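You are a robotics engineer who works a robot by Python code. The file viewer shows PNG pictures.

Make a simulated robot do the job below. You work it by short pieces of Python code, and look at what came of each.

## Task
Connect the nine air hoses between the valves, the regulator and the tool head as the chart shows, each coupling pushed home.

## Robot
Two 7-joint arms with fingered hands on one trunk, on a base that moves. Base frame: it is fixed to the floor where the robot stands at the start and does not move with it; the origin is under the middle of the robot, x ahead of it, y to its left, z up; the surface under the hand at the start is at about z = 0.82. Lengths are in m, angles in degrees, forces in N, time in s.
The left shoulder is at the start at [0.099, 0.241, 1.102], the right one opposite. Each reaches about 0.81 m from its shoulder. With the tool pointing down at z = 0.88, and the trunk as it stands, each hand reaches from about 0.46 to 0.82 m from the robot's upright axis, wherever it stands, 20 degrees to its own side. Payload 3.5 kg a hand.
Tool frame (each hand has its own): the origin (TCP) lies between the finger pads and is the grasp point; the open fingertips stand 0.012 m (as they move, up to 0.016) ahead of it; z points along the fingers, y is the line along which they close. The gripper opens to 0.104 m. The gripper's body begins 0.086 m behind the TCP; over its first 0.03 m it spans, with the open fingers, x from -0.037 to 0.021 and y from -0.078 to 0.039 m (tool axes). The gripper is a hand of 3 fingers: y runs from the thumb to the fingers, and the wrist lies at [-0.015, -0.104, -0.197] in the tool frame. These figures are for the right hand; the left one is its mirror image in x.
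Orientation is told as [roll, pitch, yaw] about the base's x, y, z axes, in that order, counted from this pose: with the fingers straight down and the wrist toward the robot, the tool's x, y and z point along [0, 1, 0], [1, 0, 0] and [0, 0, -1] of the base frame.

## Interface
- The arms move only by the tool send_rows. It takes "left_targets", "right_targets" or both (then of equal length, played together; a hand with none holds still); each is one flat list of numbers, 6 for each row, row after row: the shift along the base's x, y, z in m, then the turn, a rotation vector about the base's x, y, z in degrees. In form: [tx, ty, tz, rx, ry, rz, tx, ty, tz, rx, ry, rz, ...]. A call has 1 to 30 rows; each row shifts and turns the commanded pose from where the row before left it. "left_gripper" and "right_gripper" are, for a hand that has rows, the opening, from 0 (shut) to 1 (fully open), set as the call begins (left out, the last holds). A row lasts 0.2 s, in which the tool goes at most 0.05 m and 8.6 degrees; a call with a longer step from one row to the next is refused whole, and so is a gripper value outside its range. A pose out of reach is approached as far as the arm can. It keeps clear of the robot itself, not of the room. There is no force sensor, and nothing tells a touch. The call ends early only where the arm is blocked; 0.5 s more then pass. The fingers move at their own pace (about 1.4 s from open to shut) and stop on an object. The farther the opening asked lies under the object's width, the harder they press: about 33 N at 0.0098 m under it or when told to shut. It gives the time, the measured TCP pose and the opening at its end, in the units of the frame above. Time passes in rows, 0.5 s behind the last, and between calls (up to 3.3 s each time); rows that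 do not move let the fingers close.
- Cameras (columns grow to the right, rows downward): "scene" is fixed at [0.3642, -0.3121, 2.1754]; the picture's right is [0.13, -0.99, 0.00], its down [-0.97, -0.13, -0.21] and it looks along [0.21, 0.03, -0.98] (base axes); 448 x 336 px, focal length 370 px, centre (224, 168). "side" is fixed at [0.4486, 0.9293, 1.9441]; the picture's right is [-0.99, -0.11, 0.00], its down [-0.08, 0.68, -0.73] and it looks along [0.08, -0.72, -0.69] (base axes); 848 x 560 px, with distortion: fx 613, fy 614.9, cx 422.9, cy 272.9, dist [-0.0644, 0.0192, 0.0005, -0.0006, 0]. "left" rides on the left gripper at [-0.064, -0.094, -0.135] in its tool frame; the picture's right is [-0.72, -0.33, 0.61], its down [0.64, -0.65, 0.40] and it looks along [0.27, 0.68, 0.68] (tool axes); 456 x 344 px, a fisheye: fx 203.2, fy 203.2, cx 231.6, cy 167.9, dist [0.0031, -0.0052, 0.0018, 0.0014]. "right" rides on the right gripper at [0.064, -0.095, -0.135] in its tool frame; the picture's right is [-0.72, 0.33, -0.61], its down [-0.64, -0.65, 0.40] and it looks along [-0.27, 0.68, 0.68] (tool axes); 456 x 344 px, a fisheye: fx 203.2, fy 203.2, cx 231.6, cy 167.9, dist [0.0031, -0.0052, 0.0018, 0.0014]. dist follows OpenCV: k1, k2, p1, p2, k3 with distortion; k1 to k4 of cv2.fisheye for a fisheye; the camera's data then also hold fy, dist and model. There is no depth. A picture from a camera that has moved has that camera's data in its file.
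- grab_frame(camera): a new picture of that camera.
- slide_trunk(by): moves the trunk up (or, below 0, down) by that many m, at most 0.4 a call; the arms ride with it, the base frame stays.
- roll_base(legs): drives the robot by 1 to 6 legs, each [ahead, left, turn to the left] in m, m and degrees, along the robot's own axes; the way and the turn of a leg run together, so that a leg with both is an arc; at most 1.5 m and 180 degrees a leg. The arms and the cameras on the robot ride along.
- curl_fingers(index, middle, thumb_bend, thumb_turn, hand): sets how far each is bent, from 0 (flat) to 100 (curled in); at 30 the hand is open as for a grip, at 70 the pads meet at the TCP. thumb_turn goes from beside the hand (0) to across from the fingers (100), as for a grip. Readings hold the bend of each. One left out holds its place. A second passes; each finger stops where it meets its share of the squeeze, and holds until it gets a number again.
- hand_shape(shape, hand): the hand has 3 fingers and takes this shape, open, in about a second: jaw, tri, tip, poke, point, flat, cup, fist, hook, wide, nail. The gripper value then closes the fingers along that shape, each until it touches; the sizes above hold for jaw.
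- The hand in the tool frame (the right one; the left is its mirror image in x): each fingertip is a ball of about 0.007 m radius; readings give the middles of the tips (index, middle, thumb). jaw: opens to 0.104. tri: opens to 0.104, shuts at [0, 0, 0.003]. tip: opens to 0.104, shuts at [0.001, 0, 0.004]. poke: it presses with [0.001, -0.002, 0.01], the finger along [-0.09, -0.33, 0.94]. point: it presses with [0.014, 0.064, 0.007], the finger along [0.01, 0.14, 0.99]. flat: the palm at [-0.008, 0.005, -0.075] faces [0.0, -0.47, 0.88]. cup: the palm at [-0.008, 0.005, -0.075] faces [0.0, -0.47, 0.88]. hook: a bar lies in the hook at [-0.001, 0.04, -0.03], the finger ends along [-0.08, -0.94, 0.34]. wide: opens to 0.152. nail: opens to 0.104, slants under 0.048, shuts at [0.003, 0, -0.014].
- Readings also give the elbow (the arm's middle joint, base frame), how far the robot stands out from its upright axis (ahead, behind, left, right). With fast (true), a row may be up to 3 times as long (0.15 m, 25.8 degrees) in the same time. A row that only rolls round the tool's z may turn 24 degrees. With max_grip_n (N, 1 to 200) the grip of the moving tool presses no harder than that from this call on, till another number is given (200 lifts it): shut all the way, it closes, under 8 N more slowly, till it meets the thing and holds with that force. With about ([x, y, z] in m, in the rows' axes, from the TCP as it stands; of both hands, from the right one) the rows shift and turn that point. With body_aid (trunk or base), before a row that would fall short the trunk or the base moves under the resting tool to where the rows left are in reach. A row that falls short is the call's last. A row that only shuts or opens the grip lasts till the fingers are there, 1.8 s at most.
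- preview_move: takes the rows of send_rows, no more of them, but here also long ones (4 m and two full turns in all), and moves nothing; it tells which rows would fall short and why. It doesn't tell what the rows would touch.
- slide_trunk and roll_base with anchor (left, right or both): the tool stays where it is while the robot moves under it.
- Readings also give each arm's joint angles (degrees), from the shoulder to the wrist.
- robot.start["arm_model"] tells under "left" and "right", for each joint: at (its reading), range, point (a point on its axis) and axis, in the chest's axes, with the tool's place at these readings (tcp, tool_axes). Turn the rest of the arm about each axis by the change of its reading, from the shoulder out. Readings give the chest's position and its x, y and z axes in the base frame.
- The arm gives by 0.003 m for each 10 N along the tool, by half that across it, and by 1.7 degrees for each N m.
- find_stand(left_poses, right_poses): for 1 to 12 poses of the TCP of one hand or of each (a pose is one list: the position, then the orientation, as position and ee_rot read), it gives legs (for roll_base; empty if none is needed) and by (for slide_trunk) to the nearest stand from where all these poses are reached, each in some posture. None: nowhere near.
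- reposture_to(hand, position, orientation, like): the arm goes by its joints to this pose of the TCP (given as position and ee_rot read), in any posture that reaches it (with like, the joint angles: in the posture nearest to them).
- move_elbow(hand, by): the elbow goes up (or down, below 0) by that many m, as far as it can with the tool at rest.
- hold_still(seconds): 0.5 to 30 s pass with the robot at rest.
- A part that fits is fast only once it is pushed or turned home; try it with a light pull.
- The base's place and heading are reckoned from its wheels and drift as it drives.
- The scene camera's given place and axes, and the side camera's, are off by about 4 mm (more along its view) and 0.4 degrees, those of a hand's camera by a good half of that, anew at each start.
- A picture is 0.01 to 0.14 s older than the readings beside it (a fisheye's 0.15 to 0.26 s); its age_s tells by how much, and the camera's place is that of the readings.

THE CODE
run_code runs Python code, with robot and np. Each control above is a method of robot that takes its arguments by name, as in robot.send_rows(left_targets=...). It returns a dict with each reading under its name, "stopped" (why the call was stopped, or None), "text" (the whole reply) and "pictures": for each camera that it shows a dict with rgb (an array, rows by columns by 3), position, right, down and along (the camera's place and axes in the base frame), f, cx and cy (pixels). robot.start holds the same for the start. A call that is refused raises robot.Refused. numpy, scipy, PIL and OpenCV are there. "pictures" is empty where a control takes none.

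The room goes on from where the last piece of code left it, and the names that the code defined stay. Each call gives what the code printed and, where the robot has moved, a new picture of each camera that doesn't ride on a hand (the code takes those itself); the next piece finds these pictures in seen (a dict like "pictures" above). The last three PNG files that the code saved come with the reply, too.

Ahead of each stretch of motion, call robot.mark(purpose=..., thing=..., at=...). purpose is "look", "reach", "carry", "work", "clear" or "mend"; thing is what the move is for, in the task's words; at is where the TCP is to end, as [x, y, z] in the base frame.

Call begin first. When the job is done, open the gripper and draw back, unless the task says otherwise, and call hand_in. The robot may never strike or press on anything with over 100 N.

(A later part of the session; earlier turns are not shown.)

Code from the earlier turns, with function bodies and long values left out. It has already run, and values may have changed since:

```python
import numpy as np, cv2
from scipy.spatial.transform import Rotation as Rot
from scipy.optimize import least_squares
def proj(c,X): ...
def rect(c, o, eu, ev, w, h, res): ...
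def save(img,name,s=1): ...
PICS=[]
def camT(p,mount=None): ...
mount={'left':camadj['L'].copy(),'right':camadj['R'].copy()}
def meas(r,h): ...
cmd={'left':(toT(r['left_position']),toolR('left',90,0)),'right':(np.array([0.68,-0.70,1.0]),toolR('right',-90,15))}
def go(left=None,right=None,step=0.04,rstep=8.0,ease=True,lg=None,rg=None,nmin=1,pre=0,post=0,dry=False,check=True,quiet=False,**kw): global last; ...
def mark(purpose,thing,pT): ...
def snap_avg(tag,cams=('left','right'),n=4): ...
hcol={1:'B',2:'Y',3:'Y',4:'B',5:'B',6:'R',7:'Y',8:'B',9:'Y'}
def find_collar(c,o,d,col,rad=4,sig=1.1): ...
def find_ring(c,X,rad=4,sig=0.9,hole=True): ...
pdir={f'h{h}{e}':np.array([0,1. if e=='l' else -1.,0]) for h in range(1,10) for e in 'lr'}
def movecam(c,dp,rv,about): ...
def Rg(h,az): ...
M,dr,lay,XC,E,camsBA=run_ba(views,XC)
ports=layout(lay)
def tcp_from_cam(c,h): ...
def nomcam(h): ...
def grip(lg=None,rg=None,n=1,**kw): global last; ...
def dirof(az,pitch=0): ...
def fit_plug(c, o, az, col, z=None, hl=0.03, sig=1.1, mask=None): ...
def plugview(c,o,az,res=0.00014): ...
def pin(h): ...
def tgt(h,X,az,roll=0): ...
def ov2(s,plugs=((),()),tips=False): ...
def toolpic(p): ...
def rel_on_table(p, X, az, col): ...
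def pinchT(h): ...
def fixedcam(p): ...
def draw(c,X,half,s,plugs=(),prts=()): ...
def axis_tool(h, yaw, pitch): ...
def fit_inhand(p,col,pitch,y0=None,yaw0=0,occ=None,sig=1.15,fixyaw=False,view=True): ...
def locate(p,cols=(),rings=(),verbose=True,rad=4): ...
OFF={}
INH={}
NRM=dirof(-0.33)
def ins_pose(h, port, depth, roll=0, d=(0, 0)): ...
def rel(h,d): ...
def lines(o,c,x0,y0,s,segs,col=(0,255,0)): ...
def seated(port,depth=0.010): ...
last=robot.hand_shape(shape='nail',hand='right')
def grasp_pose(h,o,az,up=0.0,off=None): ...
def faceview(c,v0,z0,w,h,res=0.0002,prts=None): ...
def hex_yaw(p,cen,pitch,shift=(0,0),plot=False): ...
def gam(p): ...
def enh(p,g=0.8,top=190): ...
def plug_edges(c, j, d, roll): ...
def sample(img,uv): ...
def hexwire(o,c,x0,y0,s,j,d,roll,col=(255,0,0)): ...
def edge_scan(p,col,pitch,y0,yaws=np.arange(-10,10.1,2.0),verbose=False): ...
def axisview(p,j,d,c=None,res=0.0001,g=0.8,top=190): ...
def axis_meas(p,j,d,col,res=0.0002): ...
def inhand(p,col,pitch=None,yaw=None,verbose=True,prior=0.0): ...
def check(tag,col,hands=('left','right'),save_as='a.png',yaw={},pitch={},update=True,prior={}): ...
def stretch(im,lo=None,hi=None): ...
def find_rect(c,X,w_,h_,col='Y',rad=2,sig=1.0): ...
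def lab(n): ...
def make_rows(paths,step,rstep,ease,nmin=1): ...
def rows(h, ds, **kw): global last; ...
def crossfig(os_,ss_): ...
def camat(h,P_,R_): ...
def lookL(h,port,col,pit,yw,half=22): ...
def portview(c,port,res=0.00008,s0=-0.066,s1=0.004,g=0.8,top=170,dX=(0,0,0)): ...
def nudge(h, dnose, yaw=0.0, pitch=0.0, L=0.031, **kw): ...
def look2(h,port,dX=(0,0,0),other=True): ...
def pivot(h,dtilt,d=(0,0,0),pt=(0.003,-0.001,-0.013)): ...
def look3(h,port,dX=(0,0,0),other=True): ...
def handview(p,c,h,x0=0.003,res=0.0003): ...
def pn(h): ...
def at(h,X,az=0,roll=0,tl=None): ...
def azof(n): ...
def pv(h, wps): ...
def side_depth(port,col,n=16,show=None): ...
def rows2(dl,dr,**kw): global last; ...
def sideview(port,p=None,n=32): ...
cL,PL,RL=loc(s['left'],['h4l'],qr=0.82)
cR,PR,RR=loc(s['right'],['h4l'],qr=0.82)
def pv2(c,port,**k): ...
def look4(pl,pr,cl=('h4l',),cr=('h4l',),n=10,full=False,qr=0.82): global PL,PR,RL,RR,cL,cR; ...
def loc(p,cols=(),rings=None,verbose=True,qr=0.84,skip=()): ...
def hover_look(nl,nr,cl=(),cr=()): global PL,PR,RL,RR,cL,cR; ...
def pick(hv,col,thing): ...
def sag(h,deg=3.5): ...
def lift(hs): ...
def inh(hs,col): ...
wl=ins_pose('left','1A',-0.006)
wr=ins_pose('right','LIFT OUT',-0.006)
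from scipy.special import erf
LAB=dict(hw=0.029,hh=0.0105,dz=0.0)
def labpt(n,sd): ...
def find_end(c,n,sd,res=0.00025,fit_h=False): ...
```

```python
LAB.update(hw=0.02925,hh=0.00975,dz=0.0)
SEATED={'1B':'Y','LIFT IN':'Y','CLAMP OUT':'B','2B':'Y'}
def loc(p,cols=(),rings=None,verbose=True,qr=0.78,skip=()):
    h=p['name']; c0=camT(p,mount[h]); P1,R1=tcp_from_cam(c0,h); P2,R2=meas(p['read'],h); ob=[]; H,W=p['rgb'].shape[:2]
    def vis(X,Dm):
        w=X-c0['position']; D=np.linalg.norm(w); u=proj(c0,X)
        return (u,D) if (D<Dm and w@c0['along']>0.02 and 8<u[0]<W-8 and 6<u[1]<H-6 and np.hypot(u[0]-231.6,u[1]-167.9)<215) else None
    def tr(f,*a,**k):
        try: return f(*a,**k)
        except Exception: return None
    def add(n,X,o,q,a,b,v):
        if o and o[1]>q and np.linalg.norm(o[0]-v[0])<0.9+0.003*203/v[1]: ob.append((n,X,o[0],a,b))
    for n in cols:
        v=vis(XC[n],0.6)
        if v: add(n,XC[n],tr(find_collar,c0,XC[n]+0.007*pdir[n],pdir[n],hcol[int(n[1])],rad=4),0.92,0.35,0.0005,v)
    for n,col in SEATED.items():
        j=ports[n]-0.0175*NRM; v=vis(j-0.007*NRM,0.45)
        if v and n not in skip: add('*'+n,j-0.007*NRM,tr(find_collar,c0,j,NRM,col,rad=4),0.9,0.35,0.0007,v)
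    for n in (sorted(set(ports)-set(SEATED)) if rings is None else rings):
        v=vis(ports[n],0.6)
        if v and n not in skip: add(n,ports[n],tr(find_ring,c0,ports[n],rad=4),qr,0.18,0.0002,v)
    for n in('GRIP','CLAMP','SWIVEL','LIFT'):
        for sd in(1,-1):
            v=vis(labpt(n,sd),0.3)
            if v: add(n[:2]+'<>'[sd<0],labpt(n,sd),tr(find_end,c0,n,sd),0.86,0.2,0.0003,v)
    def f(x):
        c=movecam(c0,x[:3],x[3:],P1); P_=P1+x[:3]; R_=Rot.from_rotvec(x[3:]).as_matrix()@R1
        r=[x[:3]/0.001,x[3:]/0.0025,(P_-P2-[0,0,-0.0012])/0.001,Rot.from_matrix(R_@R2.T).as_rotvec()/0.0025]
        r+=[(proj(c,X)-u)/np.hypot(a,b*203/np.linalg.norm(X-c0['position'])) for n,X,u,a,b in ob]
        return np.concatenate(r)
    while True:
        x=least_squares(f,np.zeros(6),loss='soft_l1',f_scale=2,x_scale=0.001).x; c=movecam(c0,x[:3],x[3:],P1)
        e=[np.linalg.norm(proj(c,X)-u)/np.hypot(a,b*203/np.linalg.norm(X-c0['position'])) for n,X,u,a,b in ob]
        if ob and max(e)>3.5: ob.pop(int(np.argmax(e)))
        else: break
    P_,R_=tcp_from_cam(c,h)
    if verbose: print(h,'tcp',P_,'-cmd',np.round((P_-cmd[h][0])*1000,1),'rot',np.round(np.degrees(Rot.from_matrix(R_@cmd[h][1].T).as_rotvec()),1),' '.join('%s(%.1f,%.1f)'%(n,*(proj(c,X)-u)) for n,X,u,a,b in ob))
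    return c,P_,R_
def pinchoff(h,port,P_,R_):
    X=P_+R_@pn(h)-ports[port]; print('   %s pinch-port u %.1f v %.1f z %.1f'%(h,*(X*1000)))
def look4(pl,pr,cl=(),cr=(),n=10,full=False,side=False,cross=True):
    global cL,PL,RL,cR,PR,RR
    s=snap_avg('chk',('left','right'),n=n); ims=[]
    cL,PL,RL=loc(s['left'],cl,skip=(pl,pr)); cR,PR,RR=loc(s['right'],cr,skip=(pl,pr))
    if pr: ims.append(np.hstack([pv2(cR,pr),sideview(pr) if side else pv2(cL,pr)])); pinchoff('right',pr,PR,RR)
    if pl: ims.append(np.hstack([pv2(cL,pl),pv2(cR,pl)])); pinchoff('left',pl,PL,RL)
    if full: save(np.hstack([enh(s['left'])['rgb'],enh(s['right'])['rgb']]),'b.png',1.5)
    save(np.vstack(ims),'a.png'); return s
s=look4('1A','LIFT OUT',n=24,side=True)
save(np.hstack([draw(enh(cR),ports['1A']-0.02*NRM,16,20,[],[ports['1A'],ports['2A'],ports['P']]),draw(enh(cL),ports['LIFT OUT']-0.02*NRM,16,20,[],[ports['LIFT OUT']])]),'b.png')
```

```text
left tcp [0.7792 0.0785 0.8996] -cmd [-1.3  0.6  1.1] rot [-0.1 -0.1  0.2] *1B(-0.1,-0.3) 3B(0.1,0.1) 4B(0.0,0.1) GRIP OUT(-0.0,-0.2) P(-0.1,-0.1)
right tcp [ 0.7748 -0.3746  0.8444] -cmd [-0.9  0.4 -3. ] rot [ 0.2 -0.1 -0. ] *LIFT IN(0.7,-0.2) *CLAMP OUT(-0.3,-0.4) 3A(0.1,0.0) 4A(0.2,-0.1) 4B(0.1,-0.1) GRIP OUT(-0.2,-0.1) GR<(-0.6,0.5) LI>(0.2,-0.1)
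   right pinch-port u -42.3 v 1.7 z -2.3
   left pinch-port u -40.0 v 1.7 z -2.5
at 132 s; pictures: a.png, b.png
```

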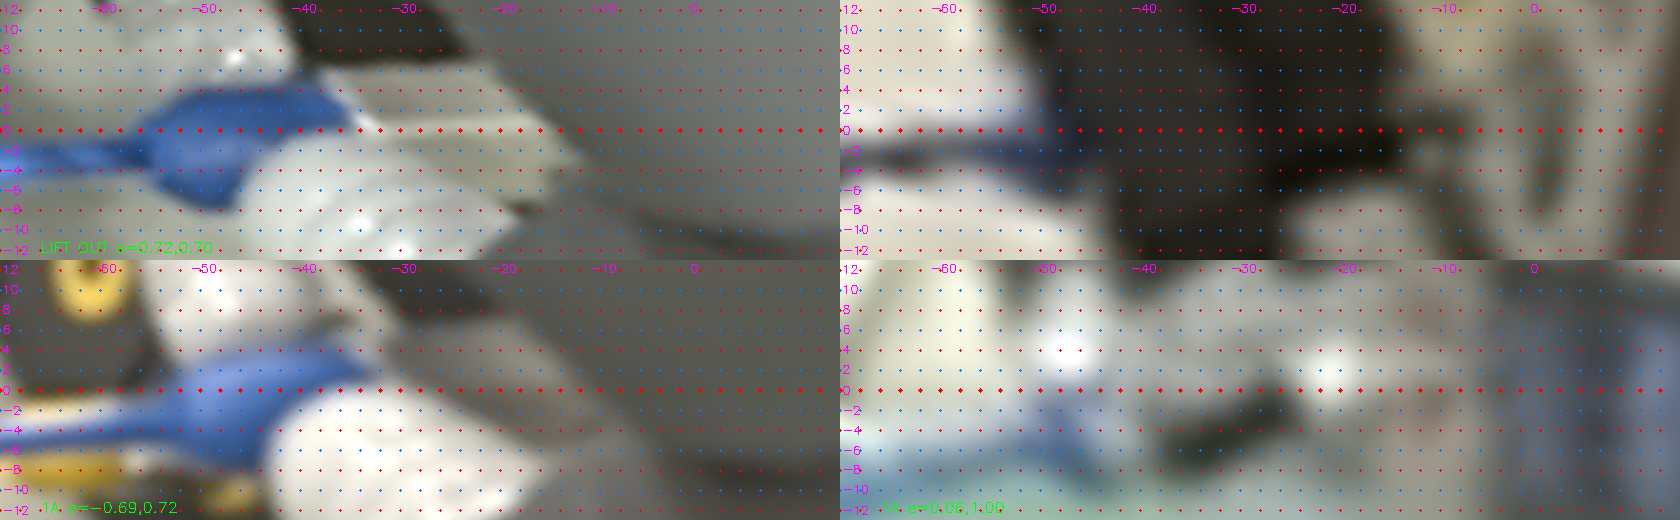

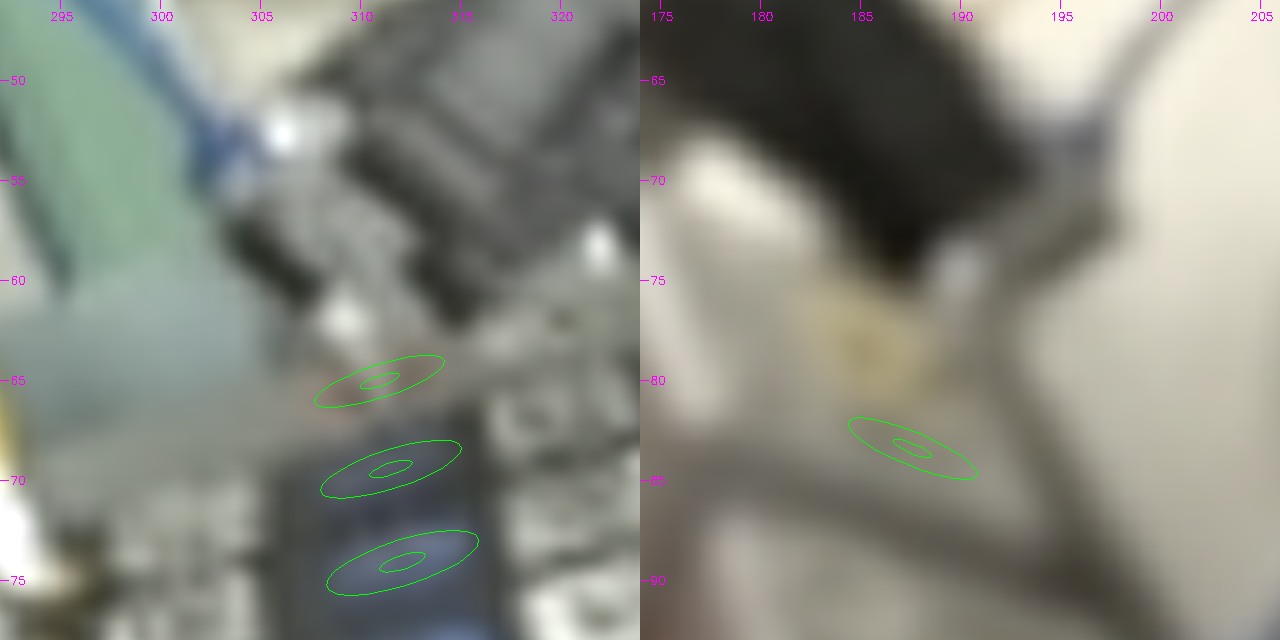

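```python
rows2([[2,-0.8,-1.8],[1.7,-0.5,-1.4]],[[4,0.2,-0.1],[2.7,0,0]])
s=look4('1A','LIFT OUT',n=24,side=True)
```

```text
t=133.1 n=2 left pos [0.7826 0.0766 0.8963] err_mm [-1.5 -0.   1. ] rot_err [-0.1 -0.1  0.3] gap 0.0077 bend [75.0, 99.0, 50.0, 100.0] q [107, 46, -101, 70, 128, -56, -85]
t=133.1 n=2 right pos [ 0.7802 -0.3758  0.8465] err_mm [-2.2 -1.  -0.8] rot_err [ 0.1 -0.2 -0.1] gap 0.0077 bend [75.0, 99.0, 50.0, 100.0] q [79, 40, -62, 74, 95, -64, -71]
left tcp [0.783  0.0762 0.8954] -cmd [-1.2 -0.4  0.1] rot [-0.1 -0.1  0.5] *1B(0.0,0.0) 3B(0.1,-0.1) 4B(0.1,-0.2) CLAMP IN(-0.3,0.3)
right tcp [ 0.7797 -0.3739  0.8444] -cmd [-2.7  0.9 -3. ] rot [ 0.1 -0.2 -0.1] *LIFT IN(0.5,-0.3) *CLAMP OUT(-0.3,-0.3) 2A(0.1,-0.0) 3A(0.1,0.0) 3B(-0.1,0.0) 4A(-0.0,-0.0) 4B(0.1,-0.0) GRIP OUT(-0.2,-0.2) GR<(-0.2,0.2) LI>(0.1,-0.2)
   right pinch-port u -37.4 v 2.4 z -2.3
   left pinch-port u -36.2 v -0.7 z -6.7
at 133 s; pictures: scene, side, a.png
```

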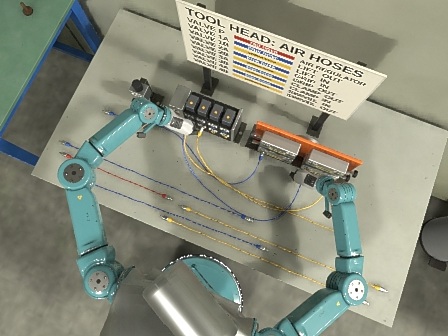

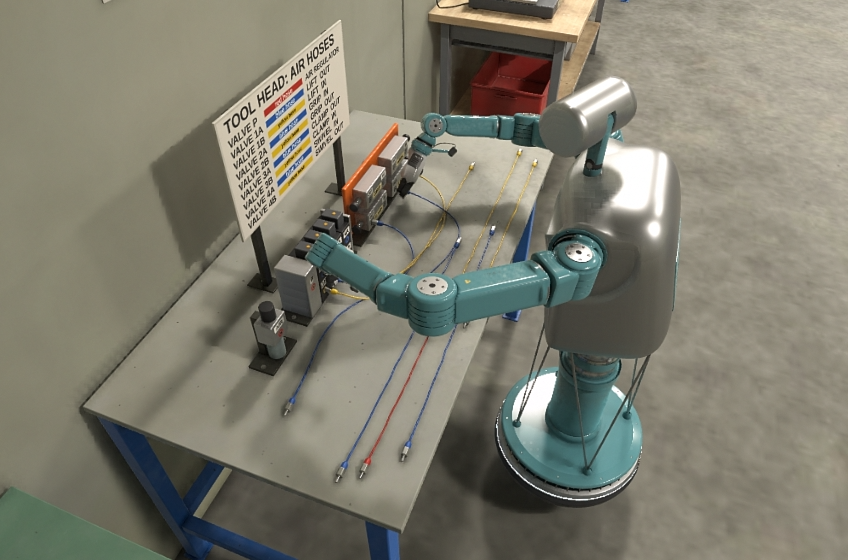

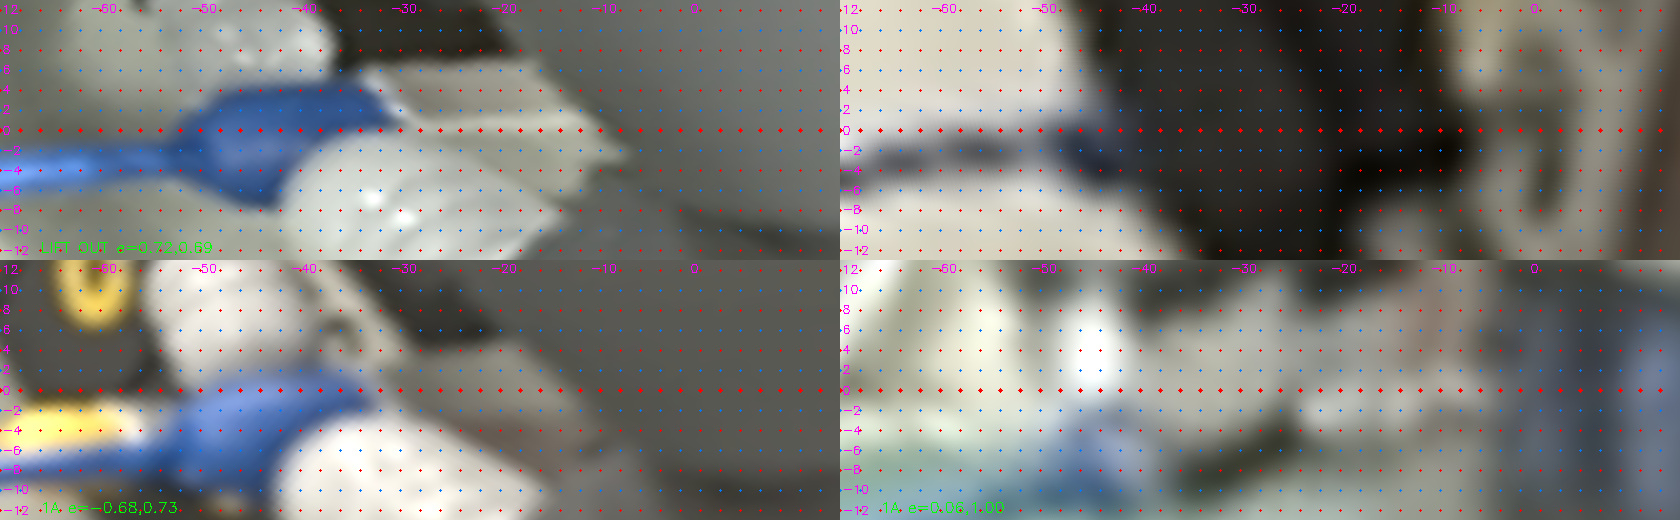

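```python
mark('work','push blue hose plugs into VALVE 1A and LIFT OUT',cmd['left'][0]+[0.016,0,0.004])
rows2([[2,-0.3,0],[2.3,0,0],[2.2,0,0]],[[2.5,-0.1,-0.4],[2.5,0,0],[2.3,0,0]])
s=look4('1A','LIFT OUT',n=16,side=True)
```

```text
t=134.1 n=3 left pos [0.7875 0.0748 0.8965] err_mm [-3.1 -1.5  1.2] rot_err [-0.1 -0.1  0.3] gap 0.0075 bend [75.0, 100.0, 50.0, 100.0] q [107, 45, -100, 68, 128, -56, -86]
t=134.1 n=3 right pos [ 0.7858 -0.3749  0.8467] err_mm [-3.9  0.  -0.2] rot_err [ 0.1 -0.2  0.1] gap 0.008 bend [75.0, 100.0, 50.0, 100.0] q [80, 38, -62, 71, 95, -64, -73]
left tcp [0.7867 0.0758 0.8951] -cmd [-4.  -0.6 -0.2] rot [-0.1 -0.1  0.2] *1B(-0.2,-0.2) 4B(0.2,0.3) GRIP OUT(-0.1,-0.1) SWIVEL OUT(-0.0,-0.2)
right tcp [ 0.7878 -0.3742  0.8452] -cmd [-1.9  0.7 -1.8] rot [ 0.1 -0.2 -0. ] *LIFT IN(0.4,-0.5) *CLAMP OUT(-0.4,-0.3) 3A(0.0,0.1) 4A(0.1,0.0) GRIP OUT(-0.2,-0.2) GR<(-0.2,0.3) CL<(0.6,0.1) LI>(-0.0,-0.2)
   right pinch-port u -29.4 v 2.1 z -1.5
   left pinch-port u -32.5 v -1.1 z -7.0
at 134 s; pictures: scene, side, a.png
```

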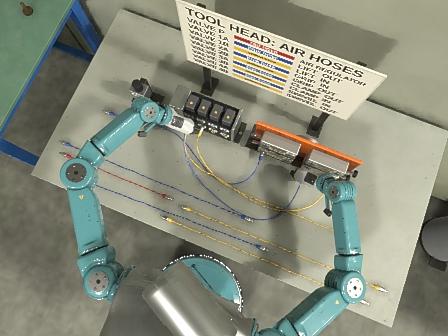

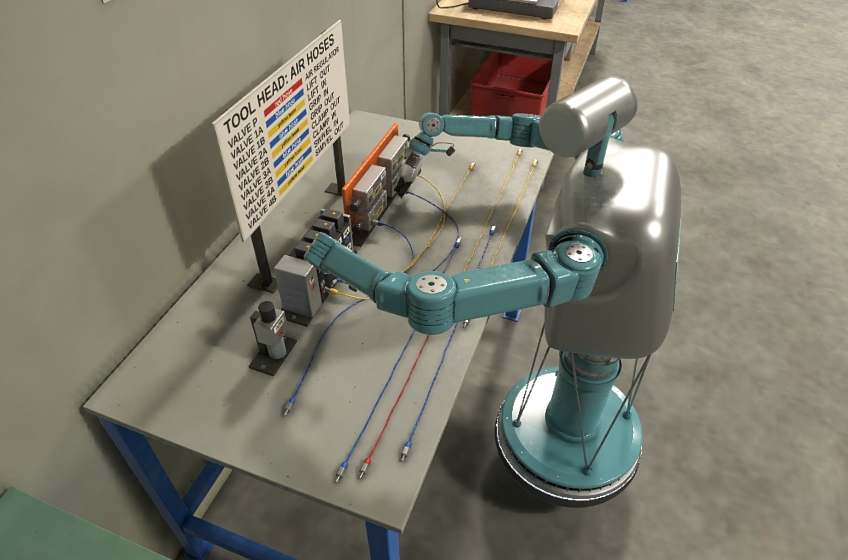

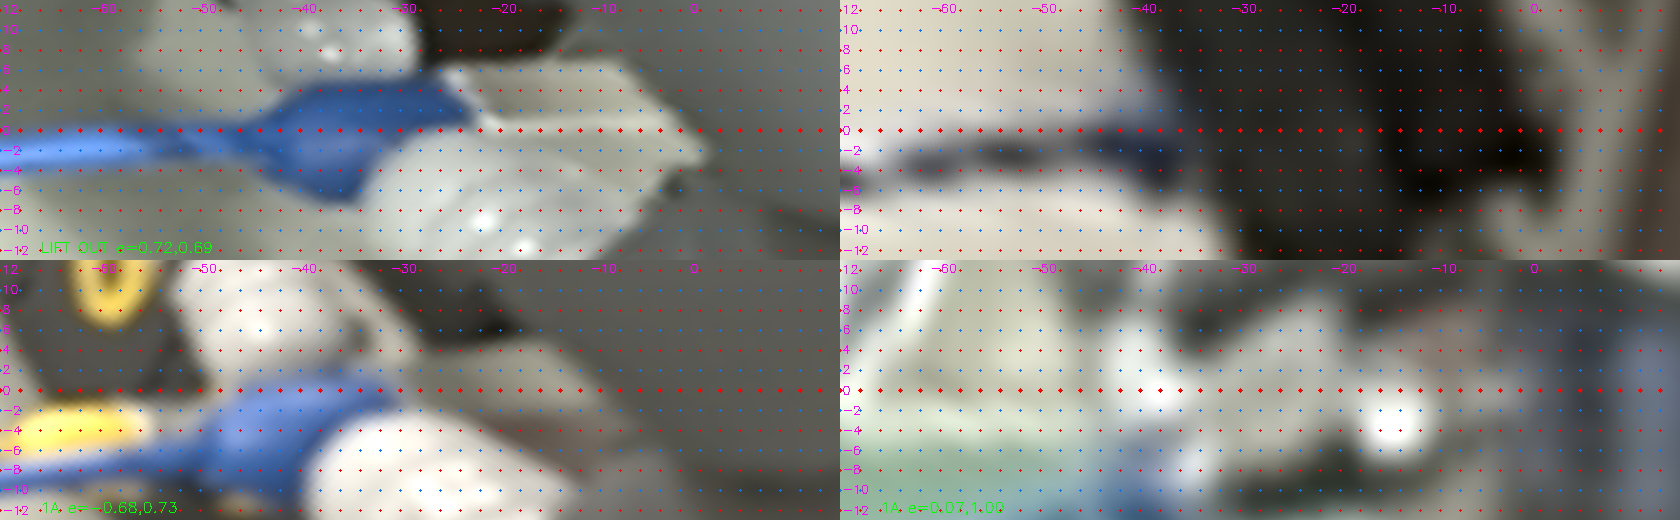

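```python
rows2([[0.6,0.3,2],[0.7,0.3,2],[0.7,0,1.2]],[[1,0,0.9],[1,0,0.8],[1,0,0]])
s=look4('1A','LIFT OUT',n=16,side=True)
```

```text
t=135.3 n=3 left pos [0.7881 0.0749 0.9024] err_mm [-4.5 -2.   1.9] rot_err [-0.   0.1  0.1] gap 0.007 bend [75.0, 100.0, 50.0, 100.0] q [107, 44, -100, 67, 128, -57, -85]
t=135.3 n=3 right pos [ 0.7904 -0.3734  0.85  ] err_mm [-2.3  1.5  1.4] rot_err [ 0.1 -0.  -0.1] gap 0.0078 bend [75.0, 100.0, 50.0, 100.0] q [80, 38, -62, 70, 95, -65, -73]
left tcp [0.7883 0.0759 0.9002] -cmd [-4.4 -1.1 -0.3] rot [0.  0.1 0.2] *1B(-0.3,-0.4) 3B(0.1,0.1) 4B(0.2,0.2) GRIP OUT(-0.1,-0.1)
right tcp [ 0.7906 -0.3742  0.8469] -cmd [-2.1  0.7 -1.8] rot [ 0.1 -0.  -0.1] *LIFT IN(0.4,-0.4) *CLAMP OUT(-0.6,-0.1) 2A(0.4,0.1) 4B(-0.1,0.0) GRIP OUT(-0.4,-0.2) GR<(-0.3,0.3) CL<(0.2,0.1) LI>(0.1,0.0)
   right pinch-port u -26.5 v 2.2 z 0.2
   left pinch-port u -30.8 v -1.0 z -1.9
at 135 s; pictures: scene, side, a.png
```

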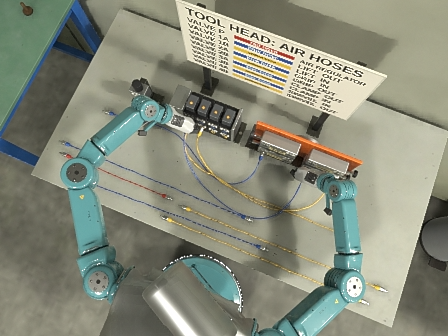

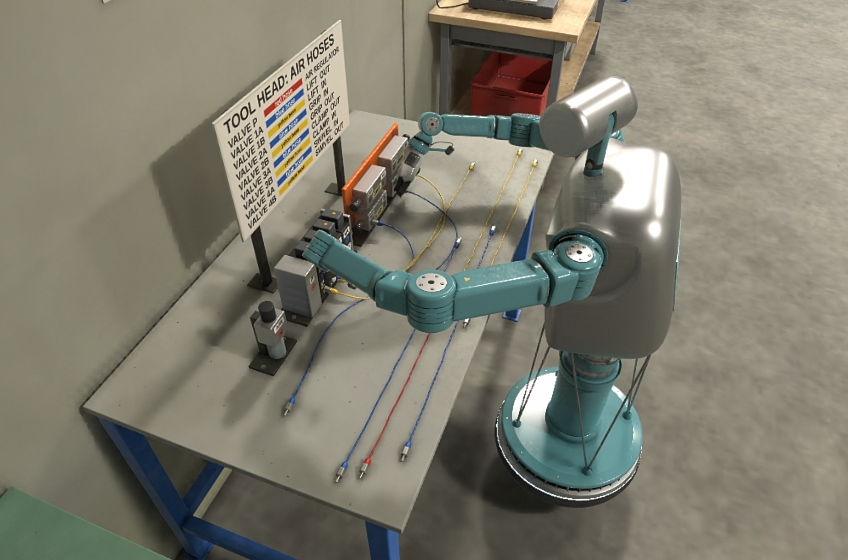

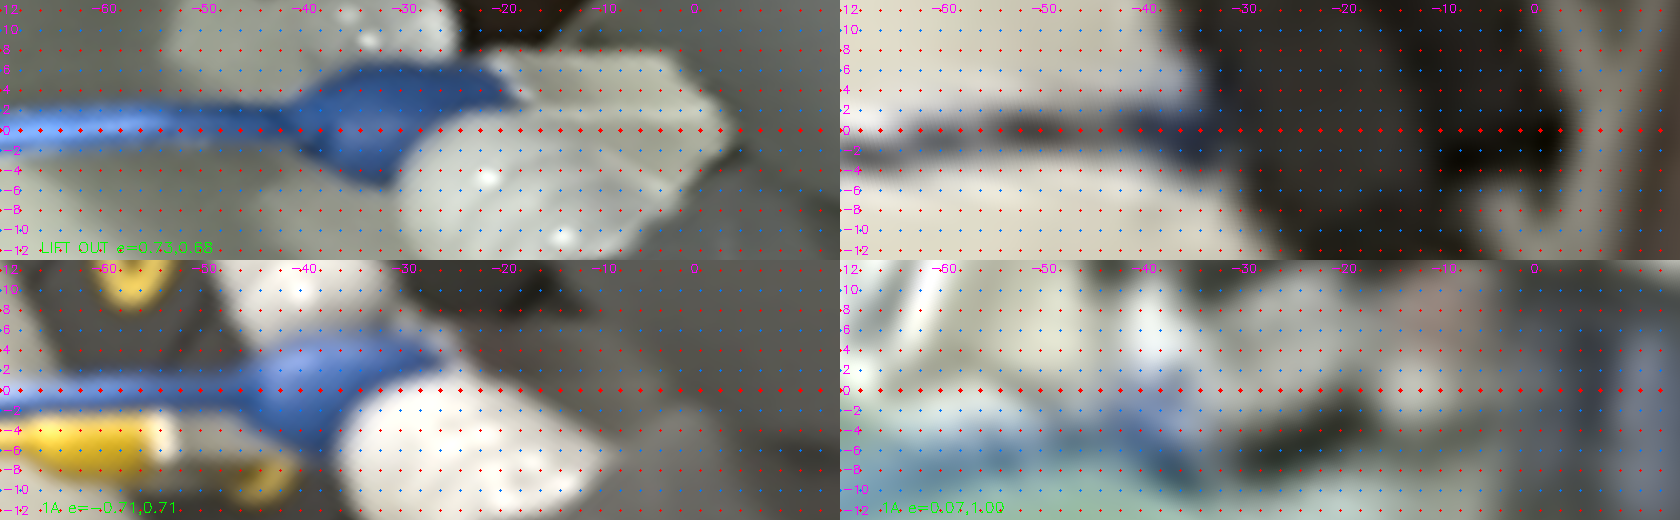

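```python
rows('left',[[1.2,0,0.6],[1.0,0,0]])
s=look4('1A',None,n=16)
```

```text
t=136.0 n=2 left pos [0.7908 0.0754 0.903 ] err_mm [-4.1 -1.5  1.9] rot_err [-0.1  0.2  0.1] gap 0.007 bend [75.0, 100.0, 50.0, 100.0] q [107, 44, -100, 66, 128, -58, -86]
left tcp [0.7911 0.0755 0.9007] -cmd [-3.8 -1.4 -0.4] rot [-0.   0.1  0.2] *1B(-0.1,-0.4) 3B(0.0,0.1) 4B(0.1,0.1)
right tcp [ 0.7909 -0.3741  0.8466] -cmd [-1.8  0.8 -2. ] rot [ 0.   0.  -0.1] *LIFT IN(0.4,-0.5) *CLAMP OUT(-0.6,-0.3) 2A(0.4,-0.0) 3A(-0.0,0.0) 4A(-0.0,0.1) GRIP OUT(-0.4,-0.1) GR<(-0.3,0.3) CL<(0.3,0.1) LI>(0.1,-0.0)
   left pinch-port u -28.0 v -1.3 z -1.4
at 136 s; pictures: scene, side, a.png
```

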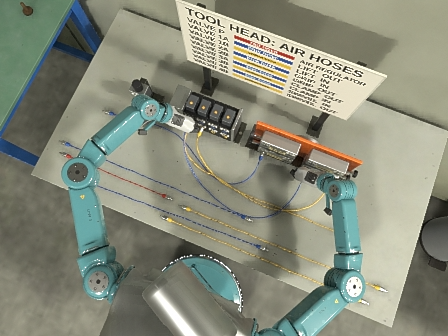

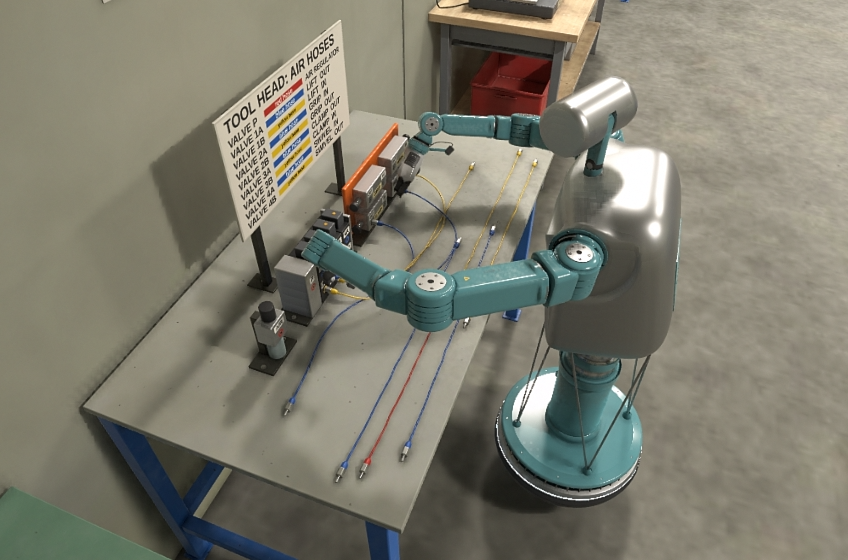

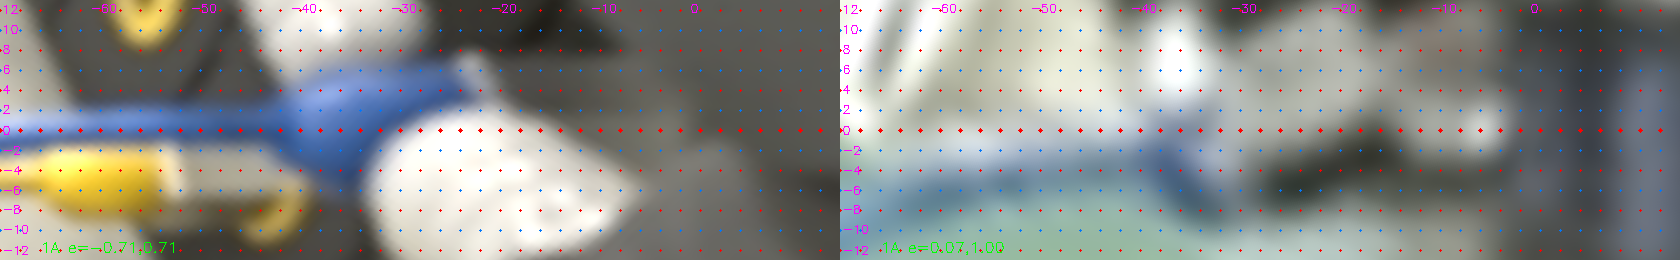

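```python
rows('left',[[3,0.2,0.3],[3,0.4,0.2],[3,0.6,0],[2.5,0.5,0],[2,0.2,0]],max_grip_n=24)
s=snap_avg('chk',('left',),n=8); c_,P_,R_=loc(s['left'],skip=('1A',)); pinchoff('left','1A',P_,R_); im0=pv2(c_,'1A')
rows2([[-2.5,-0.6,0],[-2.5,-0.6,0],[0,0,0],[0,0,0],[0,0,0]],[[3,-0.4,0],[3,-0.5,0],[3,-0.5,0],[2.5,-0.4,0],[1.5,-0.2,0]],max_grip_n=24)
s=look4('1A','LIFT OUT',n=12,side=True); save(im0,'c.png')
```

```text
t=137.4 n=5 left pos [0.7989 0.0762 0.9026] err_mm [-9.5 -2.6  1. ] rot_err [ 0.1  0.4 -0.4] gap 0.0082 bend [75.0, 100.0, 50.0, 100.0] q [106, 42, -98, 61, 129, -60, -88]
left tcp [0.797  0.076  0.9012] -cmd [-11.3  -2.9  -0.4] rot [ 0.1  0.3 -0.5] *1B(-0.2,-0.7) 3B(0.1,0.0) 4B(0.2,0.1) GRIP OUT(-0.3,-0.4)
   left pinch-port u -22.0 v -0.8 z -0.9
t=138.9 n=5 left pos [0.7984 0.0763 0.903 ] err_mm [-5.  -1.3  1.4] rot_err [ 0.1 -0.2 -0. ] gap 0.0075 bend [75.0, 100.0, 50.0, 100.0] q [106, 42, -98, 63, 128, -59, -87]
t=138.9 n=5 right pos [ 0.7973 -0.376   0.8485] err_mm [-8.4  0.9 -0.1] rot_err [0.2 0.1 0.5] gap 0.0071 bend [75.0, 100.0, 50.0, 100.0] q [81, 36, -61, 66, 96, -66, -76]
left tcp [0.7977 0.0761 0.9016] -cmd [-5.7 -1.5  0. ] rot [ 0.2 -0.1 -0.1] *1B(-0.2,-0.3) 3B(0.1,0.0) 4B(0.0,-0.0)
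right tcp [ 0.7978 -0.3748  0.8465] -cmd [-7.9  2.1 -2.2] rot [0.1 0.1 0.3] *LIFT IN(0.5,-0.4) *CLAMP OUT(-0.5,-0.3) 2A(0.6,0.1) 3B(-0.1,-0.0) 4A(-0.0,0.1) 4B(-0.0,0.0) GRIP OUT(-0.4,-0.3) GR<(-0.3,0.3) CL<(0.3,0.0) LI>(0.2,-0.1)
   right pinch-port u -19.2 v 1.5 z -0.2
   left pinch-port u -21.4 v -0.8 z -0.5
at 139 s; pictures: scene, side, a.png, c.png
```

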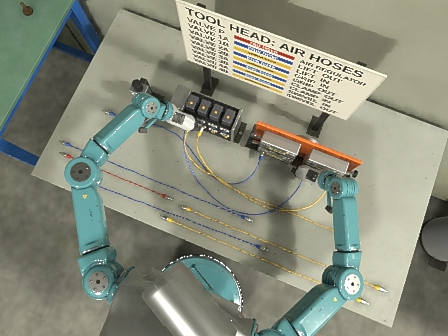

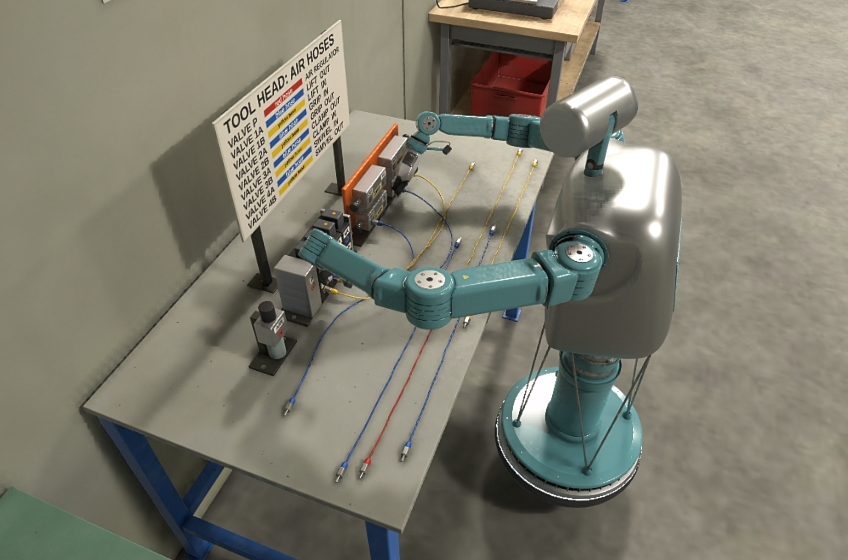

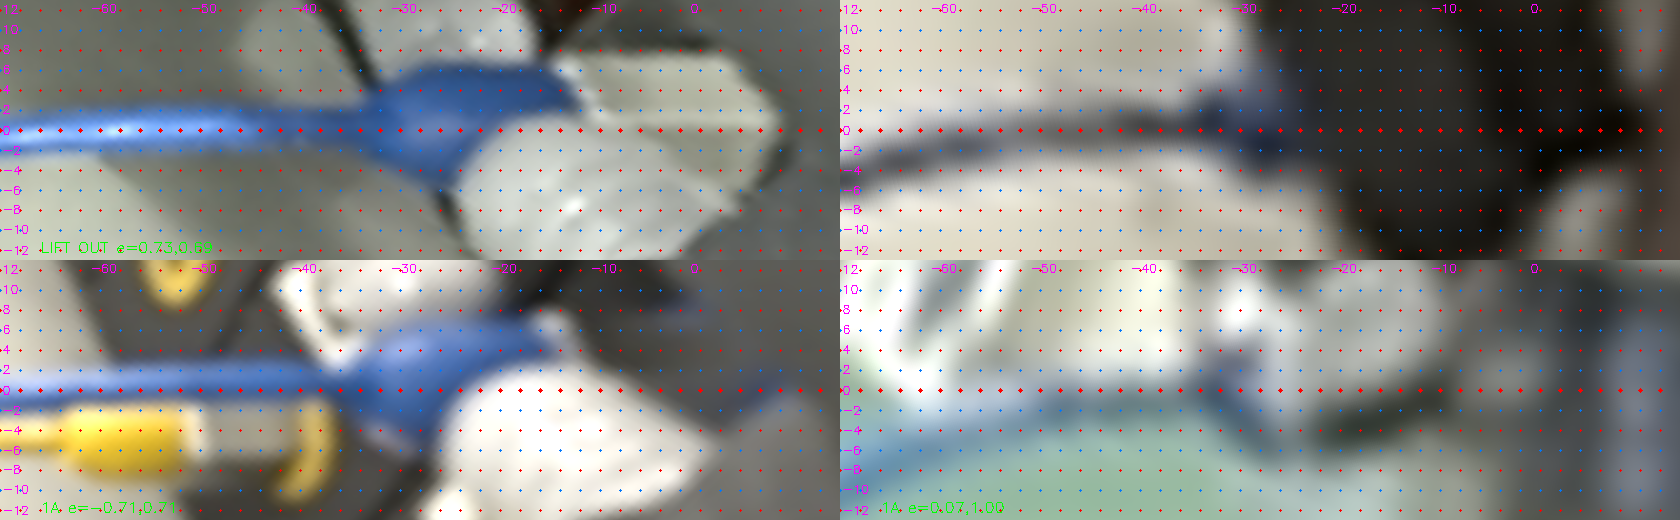

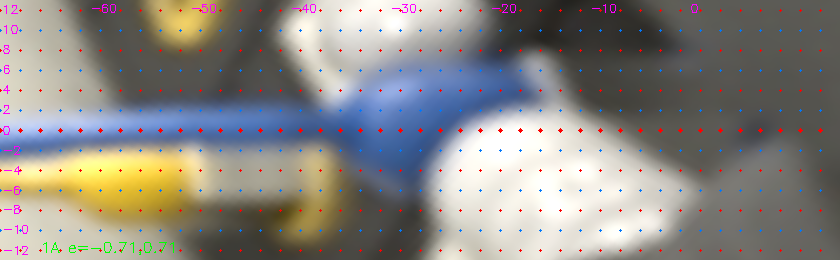

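```python
rows2([[-2.5,-0.3,0],[-2.5,-0.3,0],[-2.3,0,0]],[[-4,0.6,0],[-3.5,0.6,0],[-2.8,0.3,0]])
s=look4('1A','LIFT OUT',n=12,side=True,full=True)
def topview(c,u0=0.40,u1=0.86,v0=0.58,v1=-0.84,res=0.0009):
    im=rect(c,[u1,v0,0.823],[0,-1,0],[-1,0,0],v0-v1,u1-u0,res)
    for u in np.arange(np.ceil(u0*20)/20,u1,0.05):
        cv2.putText(im,'%.2f'%u,(2,int((u1-u)/res)+4),0,0.4,(255,0,255),1)
        for v in np.arange(np.ceil(v1*20)/20,v0,0.05): cv2.circle(im,(int((v0-v)/res),int((u1-u)/res)),1,(255,0,255),-1)
    for v in np.arange(np.ceil(v1*10)/10,v0,0.1): cv2.putText(im,'%.1f'%v,(int((v0-v)/res)-12,12),0,0.4,(255,0,255),1)
    return im
def table():
    s=snap_avg('table',('scene','side'),n=12); save(np.vstack([topview(fixedcam(s['scene'])),topview(fixedcam(s['side']))]),'c.png'); return s
st_=table()
```

```text
t=140.1 n=3 left pos [0.7967 0.0771 0.9034] err_mm [0.6 0.1 1.8] rot_err [0.1 0.  0.2] gap 0.0061 bend [75.0, 100.0, 50.0, 100.0] q [106, 44, -99, 65, 128, -58, -86]
t=140.1 n=3 right pos [ 0.7971 -0.3764  0.8486] err_mm [ 1.7 -0.9 -0. ] rot_err [ 0.1 -0.1 -0.1] gap 0.0057 bend [74.0, 100.0, 50.0, 100.0] q [82, 38, -63, 68, 97, -64, -74]
left tcp [0.7971 0.0788 0.9018] -cmd [1.  1.8 0.2] rot [ 0.  -0.   0.3] 3B(0.1,0.1) 4B(0.1,0.2) GRIP OUT(-0.2,-0.1) SWIVEL OUT(-0.1,-0.0)
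right tcp [ 0.7971 -0.3761  0.847 ] -cmd [ 1.7 -0.6 -1.6] rot [ 0.1 -0.1 -0.1] *LIFT IN(0.7,-0.5) *CLAMP OUT(-0.5,-0.1) 2A(0.3,-0.1) 3A(0.2,0.0) 3B(-0.0,-0.0) 4B(-0.1,0.1) GRIP OUT(-0.3,-0.2) GR<(-0.3,0.4) CL<(0.3,0.0) LI>(0.2,0.0)
   right pinch-port u -20.0 v 0.3 z 0.3
   left pinch-port u -22.0 v 1.9 z -0.3
at 140 s; pictures: scene, side, b.png, a.png, c.png
```

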